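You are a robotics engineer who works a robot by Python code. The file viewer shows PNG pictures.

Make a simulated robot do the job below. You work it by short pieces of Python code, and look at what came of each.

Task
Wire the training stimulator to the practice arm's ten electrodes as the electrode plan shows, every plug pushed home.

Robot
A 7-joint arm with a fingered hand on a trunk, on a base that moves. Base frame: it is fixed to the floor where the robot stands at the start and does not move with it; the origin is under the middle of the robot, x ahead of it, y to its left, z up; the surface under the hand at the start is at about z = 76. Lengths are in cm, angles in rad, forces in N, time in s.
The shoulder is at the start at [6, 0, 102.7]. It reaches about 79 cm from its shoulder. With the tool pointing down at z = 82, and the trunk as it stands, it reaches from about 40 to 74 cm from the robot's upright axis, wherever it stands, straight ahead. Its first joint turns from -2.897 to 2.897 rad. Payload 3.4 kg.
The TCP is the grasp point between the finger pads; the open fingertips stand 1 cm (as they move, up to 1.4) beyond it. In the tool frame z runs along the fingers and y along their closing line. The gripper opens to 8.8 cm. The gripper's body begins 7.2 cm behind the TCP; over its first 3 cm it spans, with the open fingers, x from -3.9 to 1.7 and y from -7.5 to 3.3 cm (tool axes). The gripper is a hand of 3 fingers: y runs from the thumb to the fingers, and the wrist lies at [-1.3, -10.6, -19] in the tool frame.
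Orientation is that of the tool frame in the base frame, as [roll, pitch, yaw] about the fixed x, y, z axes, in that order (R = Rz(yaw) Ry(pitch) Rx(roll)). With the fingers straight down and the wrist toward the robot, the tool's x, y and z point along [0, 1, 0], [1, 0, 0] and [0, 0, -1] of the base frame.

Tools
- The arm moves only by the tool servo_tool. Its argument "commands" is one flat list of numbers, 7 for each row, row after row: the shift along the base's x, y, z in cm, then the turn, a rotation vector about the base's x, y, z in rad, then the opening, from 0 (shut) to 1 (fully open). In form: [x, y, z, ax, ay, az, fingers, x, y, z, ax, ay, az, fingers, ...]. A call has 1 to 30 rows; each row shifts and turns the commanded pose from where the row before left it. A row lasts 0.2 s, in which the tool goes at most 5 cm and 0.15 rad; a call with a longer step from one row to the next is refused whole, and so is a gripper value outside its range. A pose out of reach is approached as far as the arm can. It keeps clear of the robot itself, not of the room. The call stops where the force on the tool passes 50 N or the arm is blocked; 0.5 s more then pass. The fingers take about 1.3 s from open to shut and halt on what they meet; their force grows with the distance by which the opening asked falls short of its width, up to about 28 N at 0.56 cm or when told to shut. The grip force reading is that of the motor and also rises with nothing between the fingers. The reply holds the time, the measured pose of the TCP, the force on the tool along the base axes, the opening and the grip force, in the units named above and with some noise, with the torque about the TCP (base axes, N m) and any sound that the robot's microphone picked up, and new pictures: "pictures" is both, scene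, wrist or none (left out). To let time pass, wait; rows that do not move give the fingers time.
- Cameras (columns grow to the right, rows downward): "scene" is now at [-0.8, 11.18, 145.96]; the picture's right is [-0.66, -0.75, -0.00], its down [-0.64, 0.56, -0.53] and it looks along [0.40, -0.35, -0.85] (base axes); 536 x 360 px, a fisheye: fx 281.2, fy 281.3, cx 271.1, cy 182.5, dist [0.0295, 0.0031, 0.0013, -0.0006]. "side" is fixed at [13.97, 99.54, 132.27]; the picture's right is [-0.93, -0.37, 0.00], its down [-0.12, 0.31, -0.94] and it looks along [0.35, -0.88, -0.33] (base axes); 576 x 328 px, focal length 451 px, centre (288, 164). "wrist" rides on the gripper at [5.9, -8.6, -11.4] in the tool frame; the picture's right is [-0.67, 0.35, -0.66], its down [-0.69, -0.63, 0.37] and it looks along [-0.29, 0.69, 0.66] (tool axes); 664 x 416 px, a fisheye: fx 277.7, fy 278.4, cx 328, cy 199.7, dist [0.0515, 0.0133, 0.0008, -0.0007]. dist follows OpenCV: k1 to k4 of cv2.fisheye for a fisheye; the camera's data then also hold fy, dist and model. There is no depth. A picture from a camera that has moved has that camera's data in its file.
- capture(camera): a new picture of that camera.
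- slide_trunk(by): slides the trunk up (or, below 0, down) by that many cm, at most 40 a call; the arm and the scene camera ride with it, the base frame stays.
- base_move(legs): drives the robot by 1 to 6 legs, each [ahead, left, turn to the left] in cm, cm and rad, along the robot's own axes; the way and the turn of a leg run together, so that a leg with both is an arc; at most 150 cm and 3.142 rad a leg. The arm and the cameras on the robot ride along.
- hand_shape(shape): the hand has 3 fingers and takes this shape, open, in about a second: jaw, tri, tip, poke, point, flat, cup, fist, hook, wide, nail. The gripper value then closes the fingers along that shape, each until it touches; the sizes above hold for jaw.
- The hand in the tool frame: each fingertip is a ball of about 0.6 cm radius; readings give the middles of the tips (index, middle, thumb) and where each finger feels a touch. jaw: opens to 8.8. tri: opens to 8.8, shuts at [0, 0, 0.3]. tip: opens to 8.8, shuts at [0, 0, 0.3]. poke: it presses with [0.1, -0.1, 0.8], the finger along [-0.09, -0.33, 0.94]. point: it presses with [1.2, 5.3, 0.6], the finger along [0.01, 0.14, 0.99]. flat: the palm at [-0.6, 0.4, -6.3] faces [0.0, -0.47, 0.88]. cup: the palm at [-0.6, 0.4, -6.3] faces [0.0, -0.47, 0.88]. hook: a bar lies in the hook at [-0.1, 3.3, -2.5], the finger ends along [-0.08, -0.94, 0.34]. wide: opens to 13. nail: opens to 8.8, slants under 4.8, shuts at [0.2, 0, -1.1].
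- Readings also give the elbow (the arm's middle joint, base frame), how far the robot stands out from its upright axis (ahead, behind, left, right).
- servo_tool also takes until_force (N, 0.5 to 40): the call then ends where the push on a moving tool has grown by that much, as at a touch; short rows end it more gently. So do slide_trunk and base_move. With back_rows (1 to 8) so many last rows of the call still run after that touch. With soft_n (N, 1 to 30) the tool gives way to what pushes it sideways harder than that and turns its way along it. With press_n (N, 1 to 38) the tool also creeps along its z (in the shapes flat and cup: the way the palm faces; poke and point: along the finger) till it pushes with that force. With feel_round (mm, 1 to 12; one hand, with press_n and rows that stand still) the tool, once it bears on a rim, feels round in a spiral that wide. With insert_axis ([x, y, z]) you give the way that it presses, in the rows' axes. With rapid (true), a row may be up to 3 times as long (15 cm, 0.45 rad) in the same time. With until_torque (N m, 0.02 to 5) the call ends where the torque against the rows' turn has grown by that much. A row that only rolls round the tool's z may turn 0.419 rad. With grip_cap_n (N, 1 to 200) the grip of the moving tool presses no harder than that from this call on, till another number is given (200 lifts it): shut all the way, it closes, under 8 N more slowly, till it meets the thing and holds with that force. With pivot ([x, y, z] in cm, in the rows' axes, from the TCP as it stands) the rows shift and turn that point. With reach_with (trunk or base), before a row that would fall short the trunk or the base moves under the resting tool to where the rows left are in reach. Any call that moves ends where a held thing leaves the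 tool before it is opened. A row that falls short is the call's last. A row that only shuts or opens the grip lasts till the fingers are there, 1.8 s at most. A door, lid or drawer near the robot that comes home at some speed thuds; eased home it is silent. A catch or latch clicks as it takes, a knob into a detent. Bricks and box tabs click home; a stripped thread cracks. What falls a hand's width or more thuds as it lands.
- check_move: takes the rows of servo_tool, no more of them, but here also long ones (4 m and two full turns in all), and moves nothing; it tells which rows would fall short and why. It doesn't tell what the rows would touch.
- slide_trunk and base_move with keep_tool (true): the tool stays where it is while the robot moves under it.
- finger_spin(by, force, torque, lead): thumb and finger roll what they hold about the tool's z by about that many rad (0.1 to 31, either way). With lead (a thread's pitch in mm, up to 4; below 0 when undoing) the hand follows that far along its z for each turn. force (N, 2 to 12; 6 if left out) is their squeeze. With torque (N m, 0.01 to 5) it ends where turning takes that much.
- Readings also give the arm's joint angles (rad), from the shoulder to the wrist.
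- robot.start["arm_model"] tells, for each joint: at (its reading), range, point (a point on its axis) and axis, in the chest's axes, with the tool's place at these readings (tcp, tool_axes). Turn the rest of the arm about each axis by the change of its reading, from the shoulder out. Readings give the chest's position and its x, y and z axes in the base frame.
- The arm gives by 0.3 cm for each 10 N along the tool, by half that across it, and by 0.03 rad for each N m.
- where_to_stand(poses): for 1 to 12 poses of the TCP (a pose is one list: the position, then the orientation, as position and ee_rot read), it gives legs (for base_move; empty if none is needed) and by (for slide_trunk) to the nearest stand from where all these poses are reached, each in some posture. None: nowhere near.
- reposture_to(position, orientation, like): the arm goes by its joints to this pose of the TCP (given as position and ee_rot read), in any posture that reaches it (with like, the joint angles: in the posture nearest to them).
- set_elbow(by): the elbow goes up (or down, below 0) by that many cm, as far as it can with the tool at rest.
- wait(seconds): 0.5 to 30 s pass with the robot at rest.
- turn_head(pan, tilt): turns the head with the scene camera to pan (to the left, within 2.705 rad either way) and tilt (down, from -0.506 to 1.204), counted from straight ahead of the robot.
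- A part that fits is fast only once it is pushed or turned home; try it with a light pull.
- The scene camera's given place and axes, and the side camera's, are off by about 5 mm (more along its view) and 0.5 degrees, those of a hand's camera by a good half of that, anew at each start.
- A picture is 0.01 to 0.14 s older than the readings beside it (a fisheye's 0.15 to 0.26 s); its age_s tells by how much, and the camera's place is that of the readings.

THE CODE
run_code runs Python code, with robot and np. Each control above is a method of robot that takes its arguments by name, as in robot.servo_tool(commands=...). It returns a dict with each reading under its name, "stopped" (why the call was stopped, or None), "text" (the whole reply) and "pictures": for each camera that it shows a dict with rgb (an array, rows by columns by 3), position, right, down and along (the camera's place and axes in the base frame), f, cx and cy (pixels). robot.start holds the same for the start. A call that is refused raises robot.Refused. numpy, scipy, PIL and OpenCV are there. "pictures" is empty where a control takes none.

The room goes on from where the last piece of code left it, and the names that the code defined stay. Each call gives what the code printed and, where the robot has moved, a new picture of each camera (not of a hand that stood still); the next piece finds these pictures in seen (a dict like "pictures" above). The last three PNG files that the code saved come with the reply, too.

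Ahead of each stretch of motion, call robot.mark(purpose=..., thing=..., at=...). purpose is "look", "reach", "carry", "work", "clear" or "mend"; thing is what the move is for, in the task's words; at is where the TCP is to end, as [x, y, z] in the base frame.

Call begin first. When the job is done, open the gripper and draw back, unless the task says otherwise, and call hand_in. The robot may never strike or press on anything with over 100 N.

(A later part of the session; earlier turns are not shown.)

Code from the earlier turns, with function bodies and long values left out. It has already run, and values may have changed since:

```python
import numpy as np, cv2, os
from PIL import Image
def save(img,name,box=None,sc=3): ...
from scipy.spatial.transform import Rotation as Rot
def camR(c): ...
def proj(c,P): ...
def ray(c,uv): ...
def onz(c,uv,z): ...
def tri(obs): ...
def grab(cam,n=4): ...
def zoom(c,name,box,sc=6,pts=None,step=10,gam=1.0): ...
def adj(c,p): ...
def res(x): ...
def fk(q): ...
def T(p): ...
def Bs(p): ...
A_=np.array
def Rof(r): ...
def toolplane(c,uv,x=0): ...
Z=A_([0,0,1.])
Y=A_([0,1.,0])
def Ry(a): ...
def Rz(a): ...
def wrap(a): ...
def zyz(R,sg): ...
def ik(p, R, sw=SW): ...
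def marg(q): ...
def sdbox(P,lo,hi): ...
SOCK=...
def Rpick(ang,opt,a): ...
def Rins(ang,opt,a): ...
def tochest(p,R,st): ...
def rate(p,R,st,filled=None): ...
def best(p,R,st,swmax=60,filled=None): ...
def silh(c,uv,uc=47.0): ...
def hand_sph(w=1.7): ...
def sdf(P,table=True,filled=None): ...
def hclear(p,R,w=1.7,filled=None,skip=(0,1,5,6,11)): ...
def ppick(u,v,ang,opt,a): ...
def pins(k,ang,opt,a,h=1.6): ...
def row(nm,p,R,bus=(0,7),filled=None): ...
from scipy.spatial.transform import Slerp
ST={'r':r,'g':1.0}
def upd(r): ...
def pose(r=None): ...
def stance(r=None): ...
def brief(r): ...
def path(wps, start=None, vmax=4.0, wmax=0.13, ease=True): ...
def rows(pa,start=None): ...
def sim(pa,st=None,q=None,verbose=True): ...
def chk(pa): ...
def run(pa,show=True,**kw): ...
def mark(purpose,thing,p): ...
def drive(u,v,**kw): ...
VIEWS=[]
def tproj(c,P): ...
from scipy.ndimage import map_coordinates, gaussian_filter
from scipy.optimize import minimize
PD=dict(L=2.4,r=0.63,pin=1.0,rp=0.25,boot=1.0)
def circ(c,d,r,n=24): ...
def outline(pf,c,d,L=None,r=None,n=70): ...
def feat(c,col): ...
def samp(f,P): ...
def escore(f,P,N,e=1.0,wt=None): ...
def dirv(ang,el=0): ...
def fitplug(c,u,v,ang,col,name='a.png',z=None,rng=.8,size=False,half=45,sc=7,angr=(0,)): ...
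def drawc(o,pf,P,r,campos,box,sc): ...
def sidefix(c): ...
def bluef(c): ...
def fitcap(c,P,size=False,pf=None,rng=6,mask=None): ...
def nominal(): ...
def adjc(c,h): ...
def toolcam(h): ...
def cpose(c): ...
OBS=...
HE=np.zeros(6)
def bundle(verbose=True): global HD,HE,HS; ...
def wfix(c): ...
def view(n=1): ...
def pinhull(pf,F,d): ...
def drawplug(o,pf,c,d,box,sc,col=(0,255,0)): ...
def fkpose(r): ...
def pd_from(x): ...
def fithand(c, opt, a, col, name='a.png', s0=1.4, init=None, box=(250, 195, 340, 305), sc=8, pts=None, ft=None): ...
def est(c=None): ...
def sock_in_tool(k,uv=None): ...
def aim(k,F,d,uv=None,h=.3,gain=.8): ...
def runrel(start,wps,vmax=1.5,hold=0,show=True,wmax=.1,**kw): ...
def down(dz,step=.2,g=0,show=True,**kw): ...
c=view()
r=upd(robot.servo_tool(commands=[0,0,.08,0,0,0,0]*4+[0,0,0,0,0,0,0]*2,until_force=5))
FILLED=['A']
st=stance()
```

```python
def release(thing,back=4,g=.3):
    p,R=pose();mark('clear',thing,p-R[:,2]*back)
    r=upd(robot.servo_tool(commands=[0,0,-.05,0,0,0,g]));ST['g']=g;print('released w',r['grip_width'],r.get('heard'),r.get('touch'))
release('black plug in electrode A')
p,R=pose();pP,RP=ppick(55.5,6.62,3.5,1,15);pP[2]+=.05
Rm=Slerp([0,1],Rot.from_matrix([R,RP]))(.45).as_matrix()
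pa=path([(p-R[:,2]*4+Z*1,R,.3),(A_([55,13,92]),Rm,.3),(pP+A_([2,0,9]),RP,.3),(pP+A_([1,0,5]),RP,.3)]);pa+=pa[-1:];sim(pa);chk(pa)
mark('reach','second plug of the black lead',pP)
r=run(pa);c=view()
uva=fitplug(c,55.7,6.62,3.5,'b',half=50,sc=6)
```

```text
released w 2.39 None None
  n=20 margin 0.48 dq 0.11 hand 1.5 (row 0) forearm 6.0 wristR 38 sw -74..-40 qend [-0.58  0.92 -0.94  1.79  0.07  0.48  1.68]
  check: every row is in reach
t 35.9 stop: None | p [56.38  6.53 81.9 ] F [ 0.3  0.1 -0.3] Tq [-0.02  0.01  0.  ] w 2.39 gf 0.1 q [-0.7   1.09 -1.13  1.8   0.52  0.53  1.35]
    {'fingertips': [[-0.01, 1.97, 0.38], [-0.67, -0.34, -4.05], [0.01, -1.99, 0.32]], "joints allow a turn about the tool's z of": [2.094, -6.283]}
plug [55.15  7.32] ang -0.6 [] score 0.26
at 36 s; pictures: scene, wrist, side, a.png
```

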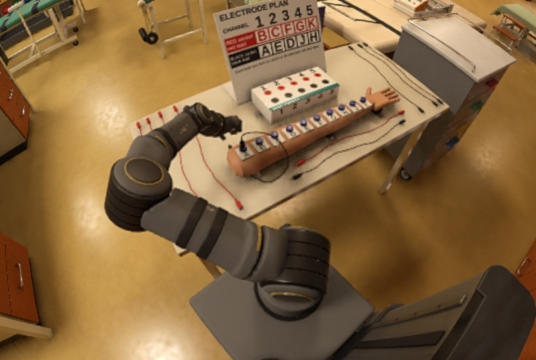

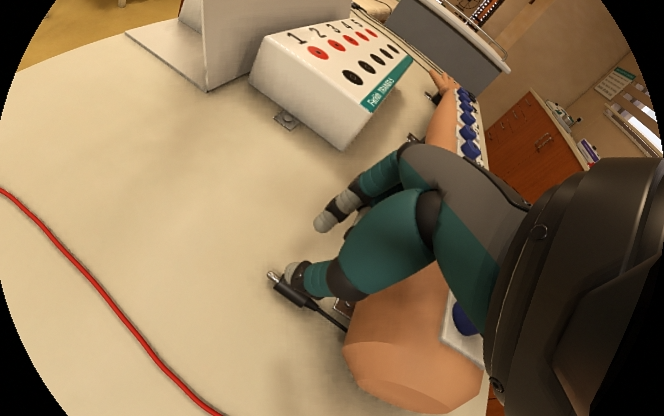

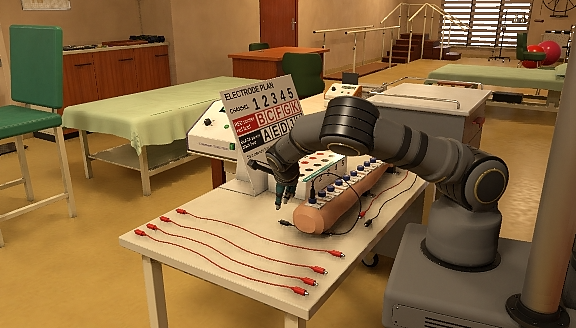

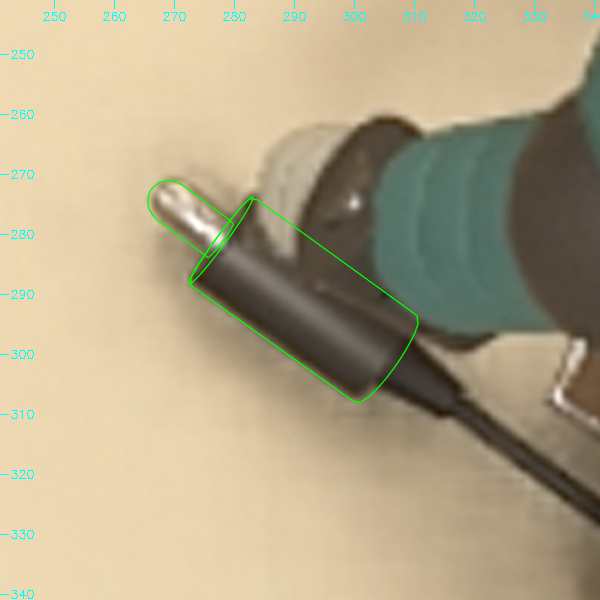

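```python
def grasp(u,v,ang,opt,a,thing,back=.15,cap=14,g=.3,mid=None):
    d=dirv(ang);R=Rpick(ang,opt,a);cpt=A_([u,v,76.66])-d*back;p=cpt-R@A_([0,0,.35])
    mark('reach',thing,p);st=est(VIEWS[-1])
    wps=([(p+A_(mid),R,g)] if mid is not None else [])+[(p+Z*.7,R,g)]
    r=runrel(st,wps,vmax=2.2,wmax=.12,show=False)
    if r['stopped']:brief(r);return r
    st=est();r=runrel((.5*st[0]+.5*(p+Z*.7),R),[(p-Z*.3,R,g)],vmax=.25,until_force=1.5)
    return r
def pinch(cap=14,up=.04):
    r=upd(robot.servo_tool(commands=[0,0,up,0,0,0,0.0],grip_cap_n=cap));ST['g']=0;brief(r);return r
CV=c
print(hclear(*ppick(55.05,7.32,0,1,13)))
r=grasp(55.15,7.32,0,1,13,'second plug of the black lead',back=.05)
c=view();a=zoom(c,None,(250,195,360,305),5,gam=.65)
r=pinch()
c=view();F,d=fithand(c,1,13,'b',s0=1.25,name='b.png');Image.fromarray(a).save('a.png')
```

```text
(np.float64(0.0), 9)
t 38.5 stop: stopped in row 4: the force on the tool changed by as much as was asked; the commanded pose now lies on the row's line, as far along as the tool got | p [55.15  7.37 77.07] F [0.7 0.3 1.3] Tq [-0.01  0.03 -0.04] w 2.67 gf 0.2 q [-0.69  1.2  -1.07  1.77  0.56  0.54  1.44]
    {'fingertips': [[-0.08, 1.87, 0.33], [-0.67, -0.34, -4.05], [0.01, -1.99, 0.32]], 'touch': [None, None, [-0.42, -2.07, 1.04]], "joints allow a turn about the tool's z of": [2.094, -6.283], 'stopped in row 4': "the force on the tool changed by as much as was asked; the commanded pose now lies on the row's line, as far along as the tool got"}
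t 39.6 stop: None | p [55.21  7.34 77.24] F [ 0.2  0.2 -0.1] Tq [-0.01  0.01  0.02] w 0.6 gf 13.9 q [-0.7   1.2  -1.07  1.77  0.56  0.54  1.44]
    {'fingertips': [[0.09, 0.92, 0.37], [-0.67, -0.34, -4.05], [-0.03, -1.19, 0.27]], 'touch': [[0.15, 0.44, 0.42], None, [-0.06, -0.66, 0.34]], "joints allow a turn about the tool's z of": [2.094, -6.283]}
inhand pitch 19.2 yaw 0.6 s 1.22 n -0.08 m -0.01 tip [ 2.1  -0.09  1.12] scores [np.float64(-54.2), np.float64(-54.2), np.float64(-54.1), np.float64(-54.1)]
at 40 s; pictures: scene, wrist, side, b.png, a.png
```

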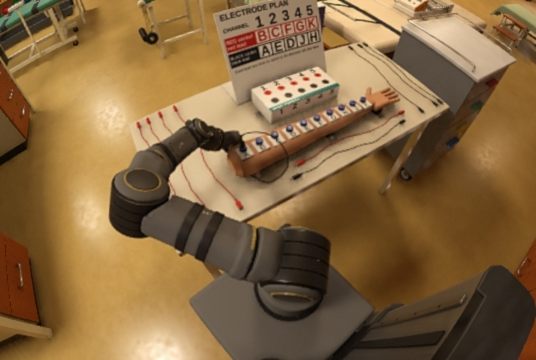

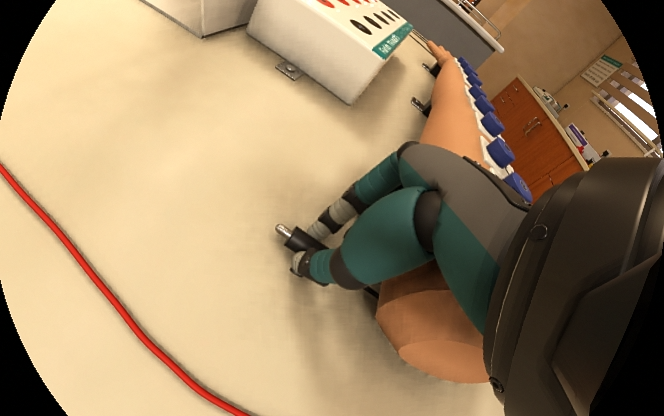

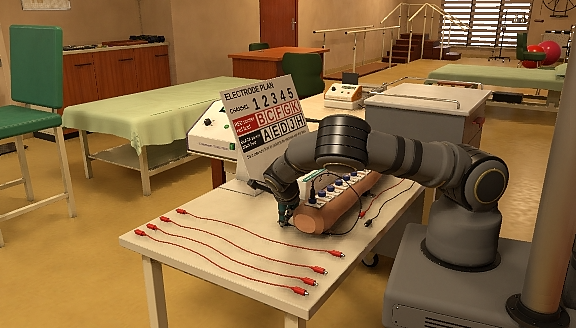

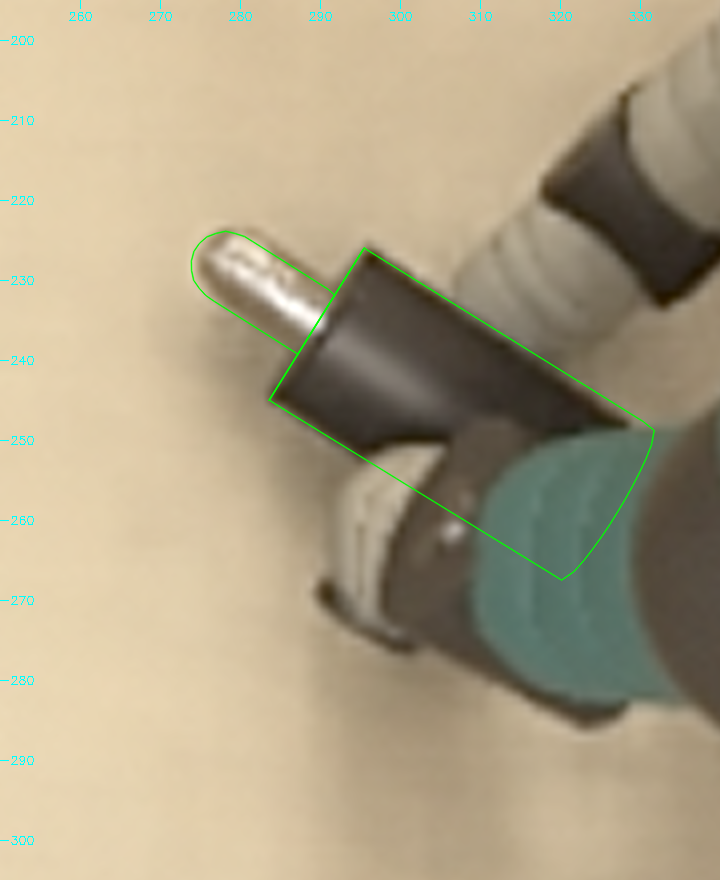

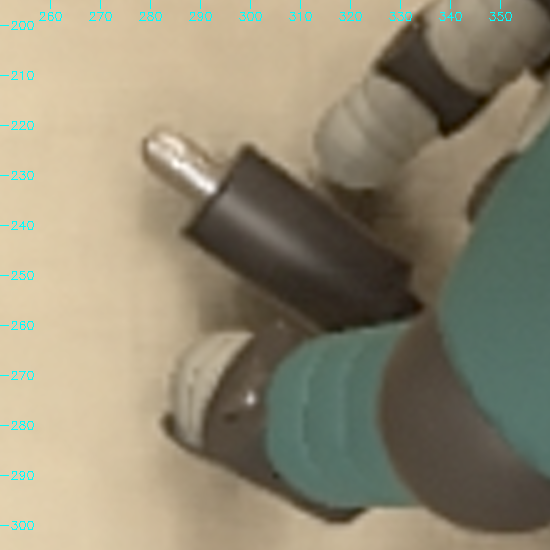

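```python
import inspect
def fithand(c,opt,a,col,name='a.png',s0=1.3,init=None,box=(255,200,340,290),sc=6,pts=None,ft=None,sp=.035):
    tc=toolcam(HE);pf=lambda P:proj(tc,P);im=np.asarray(c['rgb'],float)
    ft=A_(ft if ft is not None else ST['r']['fingertips']);g0=(ft[0]+ft[2])/2;g0[1]+=0.03
    th=pf(A_([ft[2],ft[2]+[0,-.45,-1.3],[.3,-1.9,-3.9]]));thr=A_([13.5,18,24])
    lab=cv2.cvtColor((im/255).astype(np.float32),cv2.COLOR_RGB2LAB)
    pit0=np.radians(a if opt==1 else 180-a)
    def geo(x):
        d=pd_from(x[:2]);n=np.cross(Y,d);n/=np.linalg.norm(n);m=np.cross(d,n);g=g0+n*x[3]+m*x[4];return g+d*x[2],d
    def vis(P):
        dd=np.min([np.linalg.norm(P-(th[i]*(1-t)+th[i+1]*t),axis=1)-(thr[i]*(1-t)+thr[i+1]*t) for i in(0,1) for t in(0,.33,.66,1)],0);return np.clip(dd/2,0,1)
    def cost(x,L,f,e):
        F,d=geo(x);P,N=outline(pf,F-d*PD['L']/2,d,n=90);w=vis(P);P2,N2=pinhull(pf,F,d);fc=pf(F)[0];ax=pf(F+d)[0]-fc
        w2=vis(P2)*np.clip(((P2-fc)@ax)/(ax@ax)*4-.8,0,1)
        cd=lambda P,N:np.sqrt(sum((samp(L[k],P-e*N)-samp(L[k],P+e*N))**2 for k in range(3)))
        sc_=(w*(np.tanh(cd(P,N)/18)*.6+.6*(samp(f,P-e*N)-samp(f,P+e*N)))).sum()+.8*(w2*np.tanh(cd(P2,N2)/14)).sum()
        pr=((x[0]-pit0)/sp)**2+(x[1]/.2)**2+((x[2]-s0)/.4)**2+(x[3]/.2)**2+(x[4]/.08)**2
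        return -sc_+.6*pr
    f0=feat(c,col) if col=='r' else np.clip((105-im.max(-1))/45,0,1)
    lv=[([gaussian_filter(lab[...,k],sg) for k in range(3)],gaussian_filter(f0,sg),e) for sg,e in((1.3,2),(.5,1))];outs=[]
    for x in ([A_(init,float)] if init is not None else [A_([pit0+dp,dy,s0+ds,0,0]) for dp in(-sp/2,sp/2) for dy in(-.15,.15) for ds in(-.2,.2)]):
        for L,f,e in lv:
            o=minimize(cost,x,args=(L,f,e),method='Nelder-Mead',options=dict(initial_simplex=np.vstack([x,x+np.diag([.06,.08,.12,.1,.08])*e/2]),xatol=3e-3,fatol=1e-2));x=o.x
        outs.append((o.fun,x))
    outs.sort(key=lambda t:t[0]);x=outs[0][1];F,d=geo(x)
    o=zoom(c,None,box,sc,gam=.65,pts=pts);drawplug(o,pf,F-d*PD['L']/2,d,box,sc);ST['img']=o
    if name:Image.fromarray(o).save(name)
    print('inhand pitch %.1f yaw %.1f s %.2f n %.2f m %.2f'%(*np.degrees(x[:2]),*x[2:]),'tip',(F+d*PD['pin']).round(2),'score %.0f'%-outs[0][0])
    return F,d
F,d=fithand(c,1,13,'b',name=None)
def fitdisc(c,k,rad=1.13,rng=5):
    f0=feat(c,'r') if k[0]=='r' else np.clip((200-np.asarray(c['rgb'],float).max(-1))/110,0,1)
    P=tproj(c,circ(SOCK[k],Z,rad,48));tg=np.roll(P,-1,0)-np.roll(P,1,0);N=np.stack([tg[:,1],-tg[:,0]],1);N/=np.linalg.norm(N,axis=1)[:,None];N*=np.sign(((P-P.mean(0))*N).sum())
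    f1=gaussian_filter(f0,1);x=min([A_([a,b],float) for a in range(-rng,rng+1) for b in range(-rng,rng+1)],key=lambda x:-escore(f1,P+x,N,1.5))
    f2=gaussian_filter(f0,.5);o=minimize(lambda x:-escore(f2,P+x,N,1),x,method='Nelder-Mead',options=dict(initial_simplex=np.vstack([x,x+.7*np.eye(2)]),xatol=1e-2,fatol=1e-5))
    return tproj(c,SOCK[k])[0]+o.x,o.x.round(1),round(-o.fun,2)
print([(rad,fitdisc(CV,'b1',rad)[2]) for rad in(1,1.05,1.1,1.15,1.2)])
oo={k:fitdisc(CV,k) for k in SOCK if k[0] in'rb'};print({k:(v[1].tolist(),v[2]) for k,v in oo.items()})
RAW={id(v['r']):v for v in VIEWS}
def addobs(c,o): OBS.append(('w',[v for v in VIEWS if v['rgb'] is c['rgb']][0],o))
addobs(CV,{k:v[0] for k,v in oo.items()});bundle()
p,R=pose();pI,RI=pins('b1',-112,1,13,1.3)
sl=Slerp([0,1],Rot.from_matrix([R,RI]))
pa=path([(p+A_([2,1.5,3]),R,0),(A_([57,18,90]),sl(.1).as_matrix(),0),(A_([58,10,103]),sl(.5).as_matrix(),0),(pI+A_([0,3,12]),RI,0),(pI+Z*2.5,RI,0)]);pa+=pa[-1:]*2;sim(pa);chk(pa)
```

```text
inhand pitch 14.4 yaw -2.2 s 1.18 n -0.09 m -0.01 tip [ 2.12 -0.2   0.95] score 52
[(1, np.float64(0.5)), (1.05, np.float64(0.54)), (1.1, np.float64(0.58)), (1.15, np.float64(0.65)), (1.2, np.float64(0.76))]
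{'r1': ([-0.2, 0.2], np.float64(0.59)), 'b1': ([0.6, 0.7], np.float64(0.62)), 'r2': ([-0.4, 0.2], np.float64(0.68)), 'b2': ([-0.5, -0.0], np.float64(0.7)), 'r3': ([-0.5, 0.3], np.float64(0.71)), 'b3': ([-0.0, 0.4], np.float64(0.78)), 'r4': ([0.0, 0.7], np.float64(0.68)), 'b4': ([0.1, 0.8], np.float64(0.8)), 'r5': ([-0.2, 0.7], np.float64(0.57)), 'b5': ([0.0, 0.7], np.float64(0.78))}
HE [ 0.147  0.384 -0.111  0.002 -0.002  0.001] tool offs [-0.33 -0.27 -0.03] rms 0.62
w 33 mean [-0.03  0.02] max 1.1 tfl | s 37 mean [-0.  0.] max 0.8 ptl | d 48 mean [-0.  0.] max 0.8 tbl | w 19 mean [-0.31 -0.15] max 0.9 H | w 17 mean [ 0.66 -0.03] max 2.5 B | w 2 mean [1.01 1.53] max 3.5 A | w 1 mean [-0.66  0.72] max 0.7 Ml | w 10 mean [ 0.02 -0.11] max 0.7 b1 | 
[[-0.5, -0.7], [-0.5, 0.4], [-1.2, -0.8], [-0.4, 0.4]]
{'A': [47.07, 6.6, 85.71], 'B': [47.04, 1.39, 85.55], 'C': [47.02, -3.82, 85.28], 'D': [47.02, -9.02, 85.25], 'E': [47.01, -14.23, 85.04], 'F': [47.0, -19.43, 84.67], 'G': [46.98, -24.63, 84.84], 'H': [46.96, -29.83, 84.68], 'J': [46.94, -35.03, 84.36], 'K': [46.92, -40.23, 83.99], 'r1': [67.08, -13.42, 82.43], 'b1': [62.28, -13.4, 82.43], 'r2': [67.1, -18.95, 82.43], 'b2': [62.3, -18.93, 82.43], 'r3': [67.13, -24.49, 82.43], 'b3': [62.33, -24.47, 82.43], 'r4': [67.15, -30.02, 82.43], 'b4': [62.35, -30.01, 82.43], 'r5': [67.17, -35.56, 82.43], 'b5': [62.38, -35.54, 82.43]}
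  n=23 margin 0.55 dq 0.14 hand 2.1 (row 0) forearm 3.7 wristR 43 sw -64..-56 qend [-0.18  1.51 -1.08  1.07 -0.53  0.66  0.55]
  check: every row is in reach
at 40 s; pictures: scene, wrist, side
```

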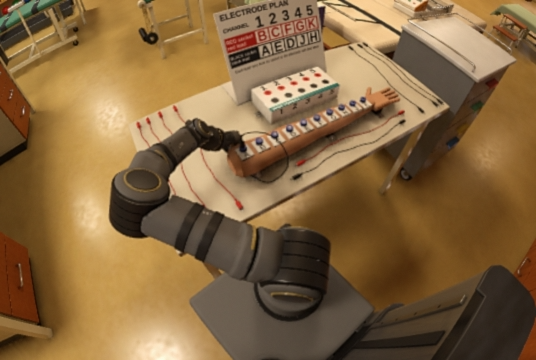

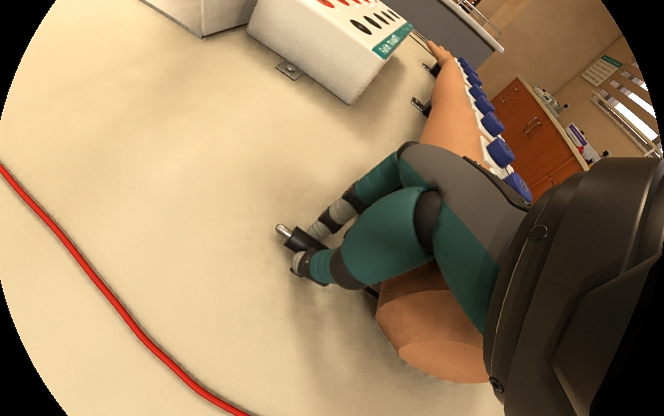

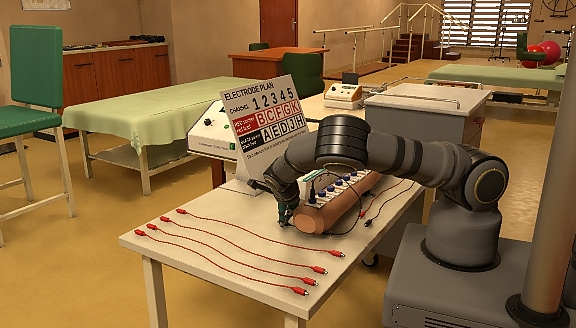

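```python
mark('carry','black plug to black socket 1',pI)
pa=path([(p+A_([2,1.5,3]),R,0),(A_([56,19,90]),sl(.1).as_matrix(),0),(A_([57,11,103]),sl(.5).as_matrix(),0)])
r=run(pa)
def look(name='a.png',bs=(130,60,400,240),bd=(200,100,440,280),s1=3,s2=3):
    a=zoom(grab('scene',2),None,bs,s1,step=20,gam=.85);b=zoom(grab('side',1),None,bd,s2,step=20,gam=.85);h=max(a.shape[0],b.shape[0])
    pad=lambda x:np.pad(x,((0,h-x.shape[0]),(0,0),(0,0)));Image.fromarray(np.hstack([pad(a),pad(b)])).save(name)
look()
```

```text
t 42.8 stop: None | p [ 57.    10.98 102.88] F [ 0.3 -0.2  0.2] Tq [ 0.    0.   -0.01] w 0.68 gf 14.1 q [-0.72  1.02 -1.29  1.2  -0.07  1.3   0.81]
    {'fingertips': [[0.27, 0.91, 0.44], [-0.61, -0.2, -4.93], [0.36, -0.97, 0.14]], 'touch': [[0.3, 0.63, 0.32], None, [0.4, -0.71, 0.09]], "joints allow a turn about the tool's z of": [0.698, -2.269]}
at 43 s; pictures: scene, wrist, side, a.png
```

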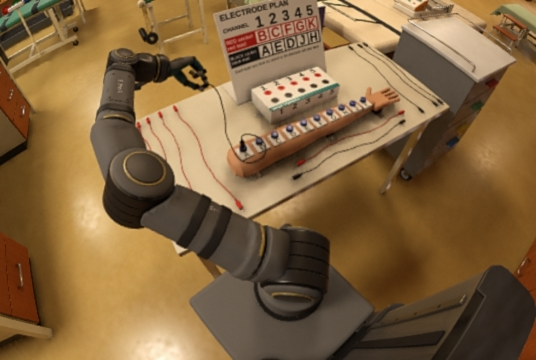

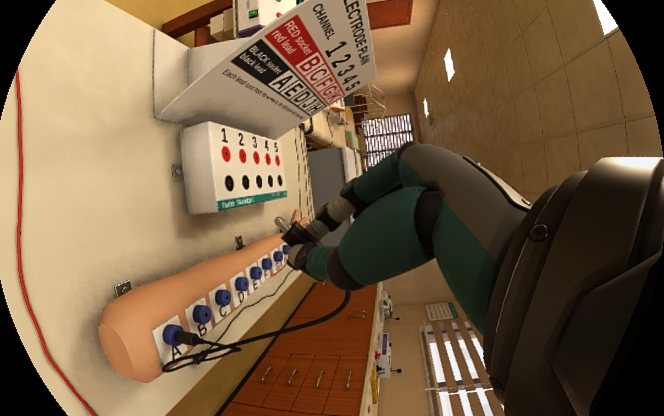

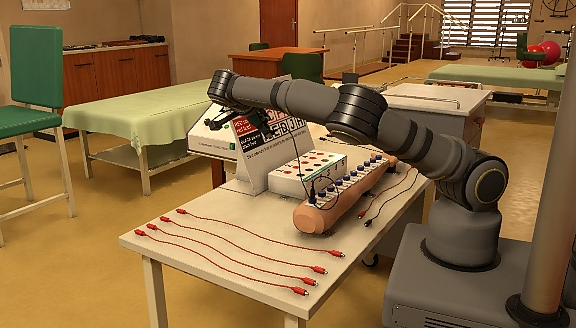

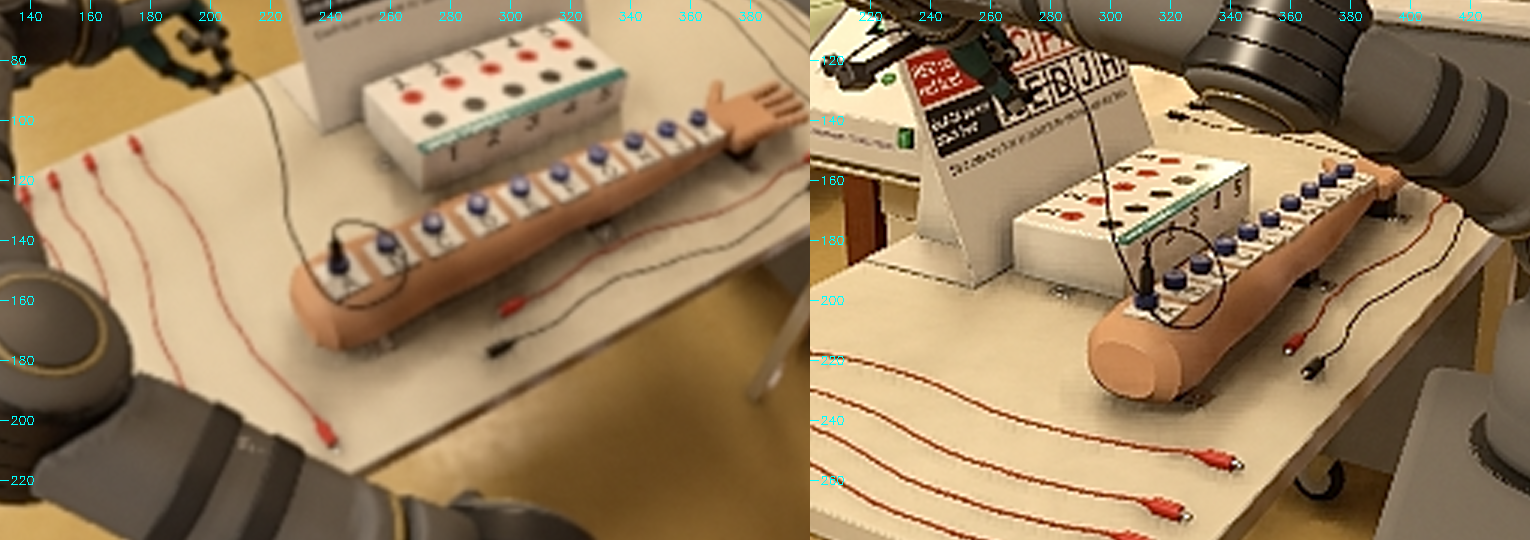

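```python
pa=path([(pI+A_([0,3,11]),RI,0),(pI+Z*2.2,RI,0)]);pa+=pa[-1:]*2
r=run(pa);c=view();F,d=fithand(c,1,13,'b',s0=1.2,box=(235,170,340,290),pts=tproj(c,[SOCK['b1'],SOCK['r1'],SOCK['b2']]))
st0,p2,R2=aim('b1',F,d);print(hclear(p2-Z*1.3,R2))
```

```text
t 45.7 stop: None | p [ 62.28 -13.36  86.01] F [ 1.1  0.1 -1.1] Tq [-0.01  0.01  0.01] w 0.7 gf 13.8 q [-0.21  1.57 -1.18  1.09 -0.34  0.63  0.46]
    {'mean force': [0.24, -0.53, -0.35], 'fingertips': [[0.27, 0.91, 0.44], [-0.61, -0.2, -4.93], [0.31, -1.08, 0.13]], 'touch': [[0.27, 0.59, 0.29], None, [0.31, -0.64, 0.29]], "joints allow a turn about the tool's z of": [0.698, -1.047]}
inhand pitch 13.6 yaw 5.2 s 1.20 n -0.12 m -0.03 tip [2.39 0.11 0.91] score 43
tip-socket [-0.14 -0.33  1.01] lean deg 5.0
(np.float64(0.6), 7)
at 46 s; pictures: scene, wrist, side, a.png
```

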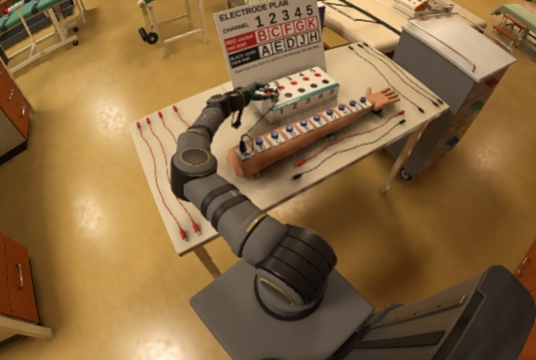

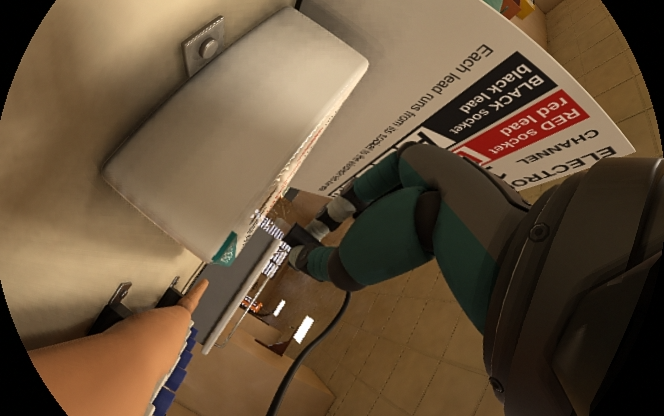

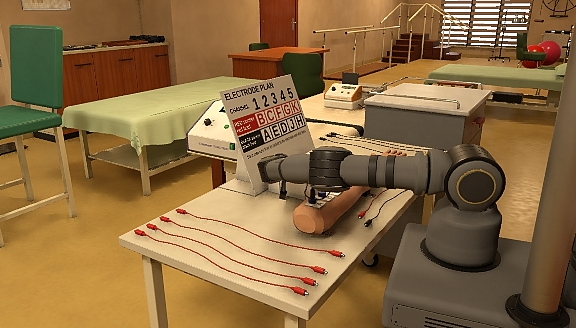

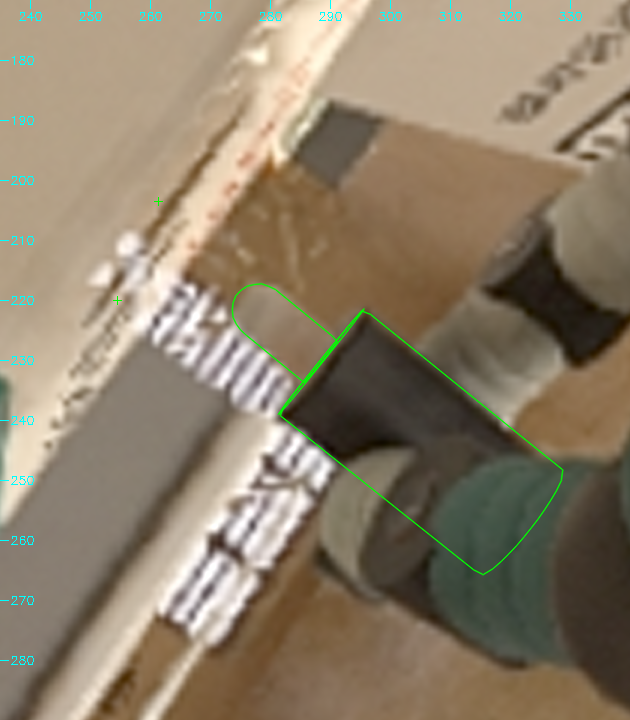

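```python
DONE={}
def insert(k,F,d,thing,uv=None,off=(0,0,0),gain=.8):
    st0,p2,R2=aim(k,F,d,uv=uv,gain=gain);p2=p2+A_(off);mark('work',thing,p2-Z*1.3)
    r=runrel(st0,[(p2,R2,0)],vmax=.7,show=False);z0=p2[2]-.3;ST['z0']=z0
    r=down(1.3,step=.22,until_force=4,show=False);dep=z0-est()[0][2];print('stage1 depth %.2f'%dep,'F',T(r['wrist_force']).round(1),r.get('heard'),'stopped' if r['stopped'] else '', 'xy err',(est()[0]-p2)[:2].round(2))
    if dep<.27 and not r.get('heard'): print('ON RIM?');return False
    return press(k,r.get('heard'))
def press(k,heard=None,dz=None):
    z0=ST['z0'];dep=z0-est()[0][2]
    r=down(dz or max(.3,1.4-dep),step=.15,until_force=14,show=False);heard=r.get('heard') or heard;dep=z0-est()[0][2];fz=r['wrist_force'][2]
    print('stage2 depth %.2f'%dep,'F',T(r['wrist_force']).round(1),'heard',heard,'stopped' if r['stopped'] else '')
    if not heard: return False
    return pull(k)
def pull(k):
    fz=max(ST['r']['wrist_force'][2],0);z0=ST['z0']
    r=upd(robot.servo_tool(commands=[0,0,.12,0,0,0,0]*int(4+fz/2)+[0,0,0,0,0,0,0]*2,until_force=fz+3));dep=z0-est()[0][2]
    print('pull depth %.2f'%dep,'F',T(r['wrist_force']).round(1),'mean',r.get('mean force'),r.get('heard'),'stopped' if r['stopped'] else '')
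    ok=dep>.7 and (r['stopped'] is not None or r['mean force'][2]<-1.5)
    if ok: DONE[k]=True;FILLED.append(k) if k not in FILLED else None
    print('HOLDS' if ok else 'CHECK');return ok
DONE['A']=True
ok=insert('b1',F,d,'black plug into black socket 1')
c=view();zoom(c,'a.png',(250,195,340,295),5,gam=.65,pts=tproj(c,[SOCK['b1']]))
```

```text
tip-socket [-0.14 -0.33  1.01] lean deg 5.0
stage1 depth -0.02 F [ 0.8 -0.2  1.6] None stopped xy err [0.09 0.15]
ON RIM?
at 48 s; pictures: scene, wrist, side, a.png
```

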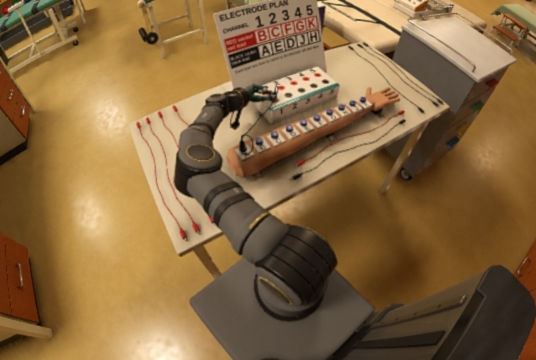

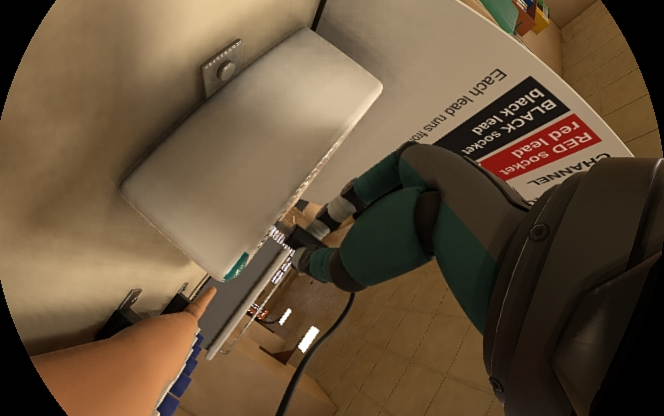

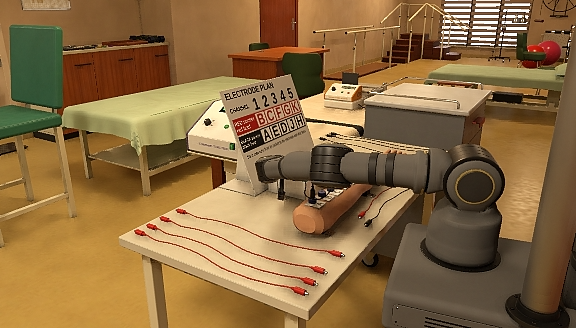

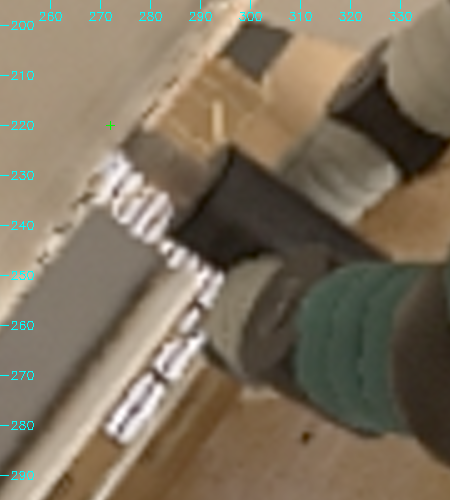

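```python
brief(ST['r'])
F,d=fithand(c,1,13,'b',s0=1.2,pts=tproj(c,[SOCK['b1']]),sc=8)
st0,p2,R2=aim('b1',F,d)
S4=adjc(grab('scene',6),HS);p,R=st0
pts=tproj(S4,[SOCK['b1'],SOCK['r1'],SOCK['b2'],SOCK['r2'],p+R@F,p+R@(F-2.4*d)]);zoom(S4,'b.png',(255,80,300,115),20,pts=pts,step=5)
```

```text
t 48.0 stop: stopped in row 5: the force on the tool changed by as much as was asked; the commanded pose now lies on the row's line, as far along as the tool got | p [ 62.53 -12.9   85.04] F [ 0.8 -0.2  1.6] Tq [-0.02 -0.04  0.  ] w 0.7 gf 14.3 q [-0.17  1.55 -1.13  1.02 -0.34  0.66  0.38]
    {'fingertips': [[0.27, 0.91, 0.44], [-0.61, -0.2, -4.93], [0.12, -1.06, 0.2]], 'touch': [[0.33, 0.6, 0.41], None, [0.18, -0.5, 0.2]], "joints allow a turn about the tool's z of": [0.698, -0.873], 'stopped in row 5': "the force on the tool changed by as much as was asked; the commanded pose now lies on the row's line, as far along as the tool got"}
inhand pitch 12.9 yaw -0.7 s 1.19 n -0.07 m -0.01 tip [ 2.31 -0.09  0.88] score 47
tip-socket [-0.06  0.22  0.14] lean deg 4.6
at 48 s; pictures: a.png, b.png
```

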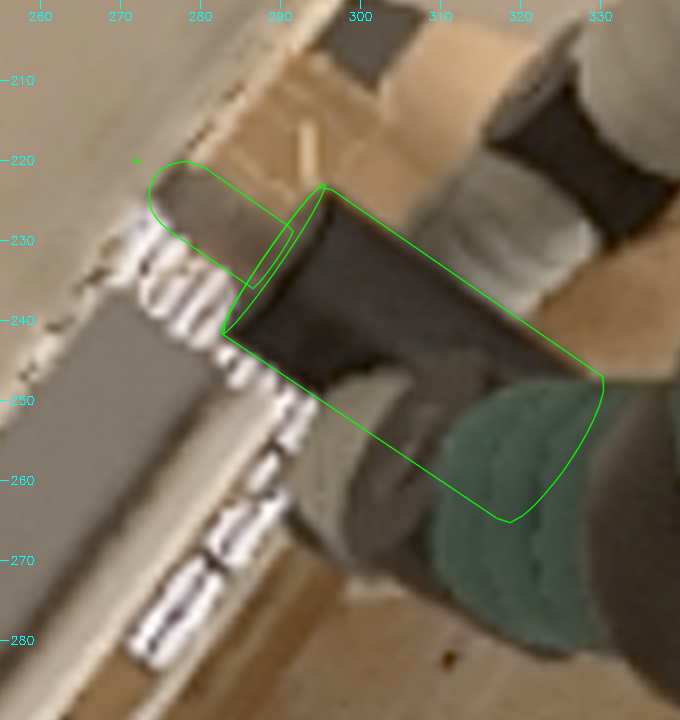

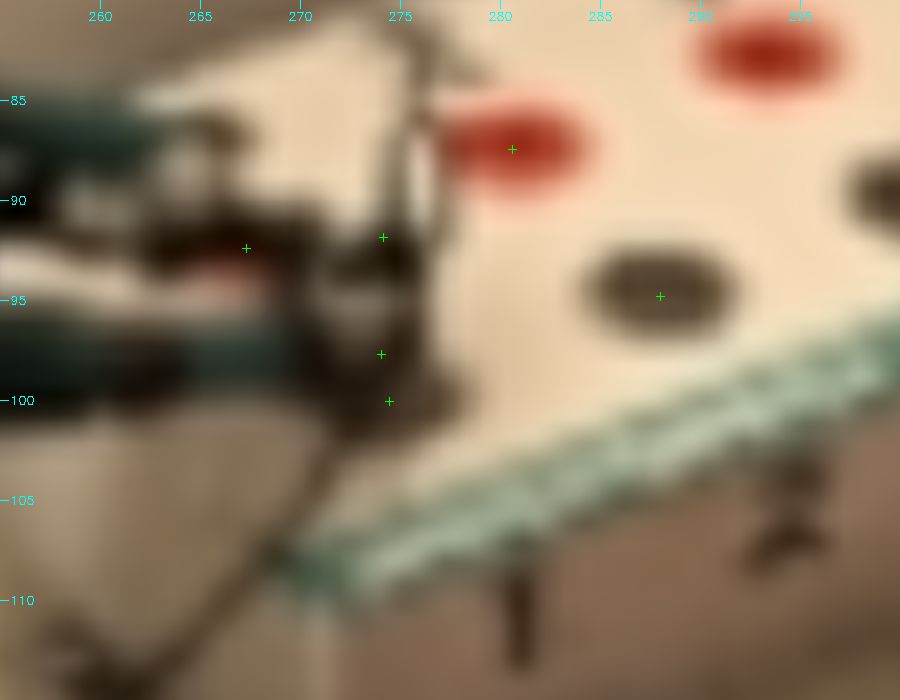

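```python
ok=insert('b1',F,d,'black plug into black socket 1',gain=.3,off=(0,-.03,-.05))
c=view();zoom(c,'a.png',(250,195,340,295),5,gam=.65,pts=tproj(c,[SOCK['b1']]))
```

```text
tip-socket [-0.06  0.22  0.14] lean deg 4.6
stage1 depth -0.09 F [-0.5 -0.7  0.4] None stopped xy err [0.03 0.02]
ON RIM?
at 50 s; pictures: scene, wrist, side, a.png
```

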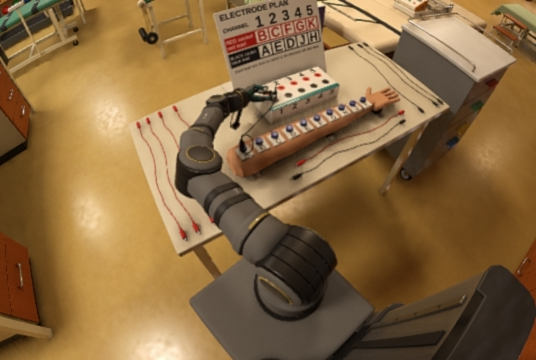

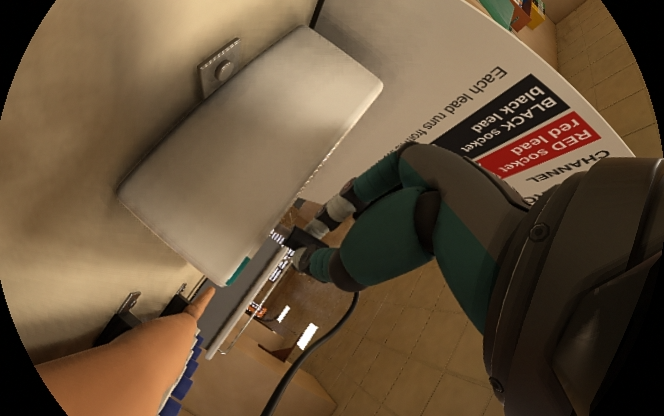

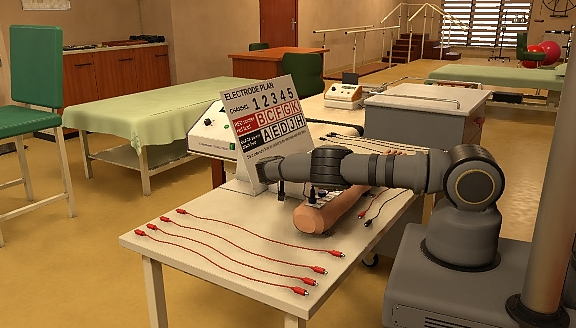

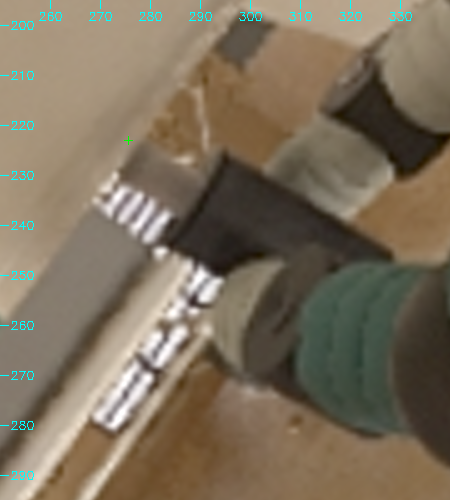

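```python
brief(ST['r'])
F,d=fithand(c,1,13,'b',s0=1.2,pts=tproj(c,[SOCK['b1']]),sc=8,name=None);st0,p2,R2=aim('b1',F,d)
F,d=fithand(c,1,13,'b',s0=1.2,pts=tproj(c,[SOCK['b1']]),sc=8,sp=.2);st0,p2,R2=aim('b1',F,d)
zoom(CV,'b.png',(300,35,385,95),12,pts=tproj(CV,[SOCK['b1'],SOCK['r1']]),gam=.55)
```

```text
t 50.0 stop: stopped in row 4: the force on the tool changed by as much as was asked; the commanded pose now lies on the row's line, as far along as the tool got | p [ 62.54 -13.16  84.97] F [-0.5 -0.7  0.4] Tq [ 0.03  0.06 -0.01] w 0.69 gf 14.3 q [-0.17  1.57 -1.14  1.02 -0.34  0.66  0.41]
    {'fingertips': [[0.19, 0.87, 0.36], [-0.61, -0.2, -4.93], [0.16, -1.02, 0.19]], 'touch': [[0.13, 0.61, 0.33], None, [0.22, -0.58, 0.18]], "joints allow a turn about the tool's z of": [0.698, -0.873], 'stopped in row 4': "the force on the tool changed by as much as was asked; the commanded pose now lies on the row's line, as far along as the tool got"}
inhand pitch 12.7 yaw -5.9 s 1.20 n -0.12 m -0.03 tip [ 2.28 -0.3   0.87] score 36
tip-socket [-0.18  0.07  0.03] lean deg 8.7
inhand pitch 0.4 yaw -14.6 s 1.17 n -0.14 m -0.01 tip [ 2.27 -0.6   0.43] score 38
tip-socket [-0.3   0.58  0.16] lean deg 21.7
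at 50 s; pictures: a.png, b.png
```

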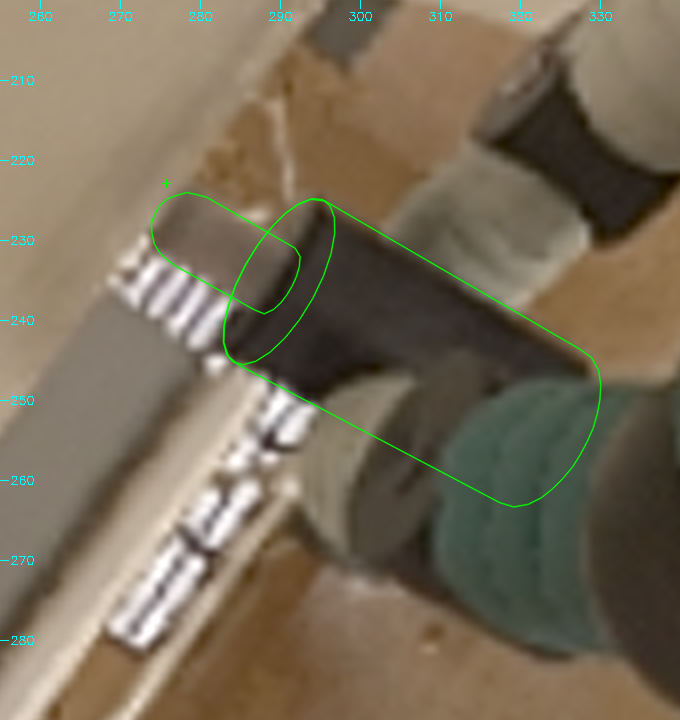

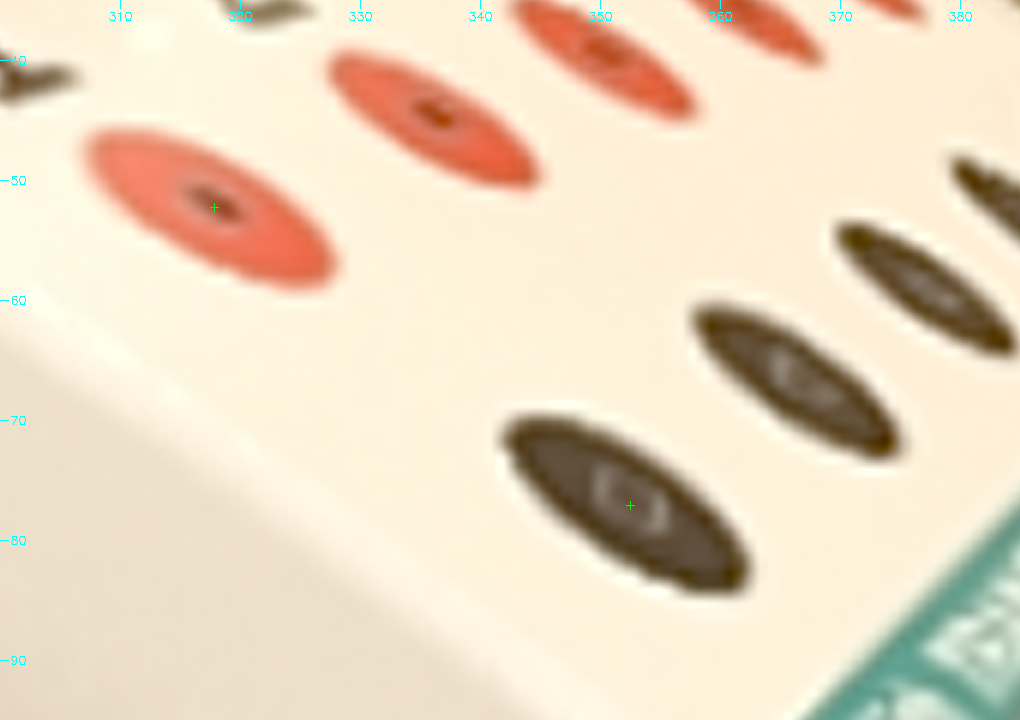

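```python
mark('mend','black plug lifted off the socket rim',pose()[0]+Z*.7)
r=upd(robot.servo_tool(commands=[0,0,.35,0,0,0,0]*2+[0,0,0,0,0,0,0]*2,grip_cap_n=22));brief(r)
c=view(4)
F,d=fithand(c,1,13,'b',s0=1.2,sc=8,name=None);st0,p2,R2=aim('b1',F,d)
F,d=fithand(c,1,8,'b',s0=1.2,sc=8,sp=.2,name=None);st0,p2,R2=aim('b1',F,d)
bx=(262,208,332,268);im=dict(c);im['rgb']=np.clip(c['rgb']*1.9,0,255);Image.fromarray(np.hstack([zoom(im,None,bx,11,gam=.9),np.pad(ST['img'],((0,0),(0,0),(0,0)))[:660]])).save('a.png')
```

```text
t 51.1 stop: None | p [ 62.62 -13.19  85.57] F [ 0.2 -0.3 -0.3] Tq [ 0.03  0.05 -0.03] w 0.51 gf 22.1 q [-0.18  1.55 -1.14  1.03 -0.35  0.66  0.4 ]
    {'mean force': [0.18, 0.13, -0.03], 'fingertips': [[0.07, 0.88, 0.24], [-0.78, -0.21, -4.97], [0.56, -0.9, 0.14]], 'touch': [[0.12, 0.65, 0.24], None, [0.49, -0.64, 0.1]], "joints allow a turn about the tool's z of": [0.698, -0.873]}
inhand pitch 11.8 yaw 14.0 s 1.29 n -0.18 m -0.03 tip [2.46 0.54 0.82] score 35
tip-socket [ 0.67 -0.07  0.5 ] lean deg 11.2
inhand pitch 4.8 yaw 12.4 s 1.25 n -0.23 m -0.04 tip [2.49 0.46 0.6 ] score 36
tip-socket [0.68 0.16 0.51] lean deg 12.8
at 51 s; pictures: scene, wrist, side, a.png
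```

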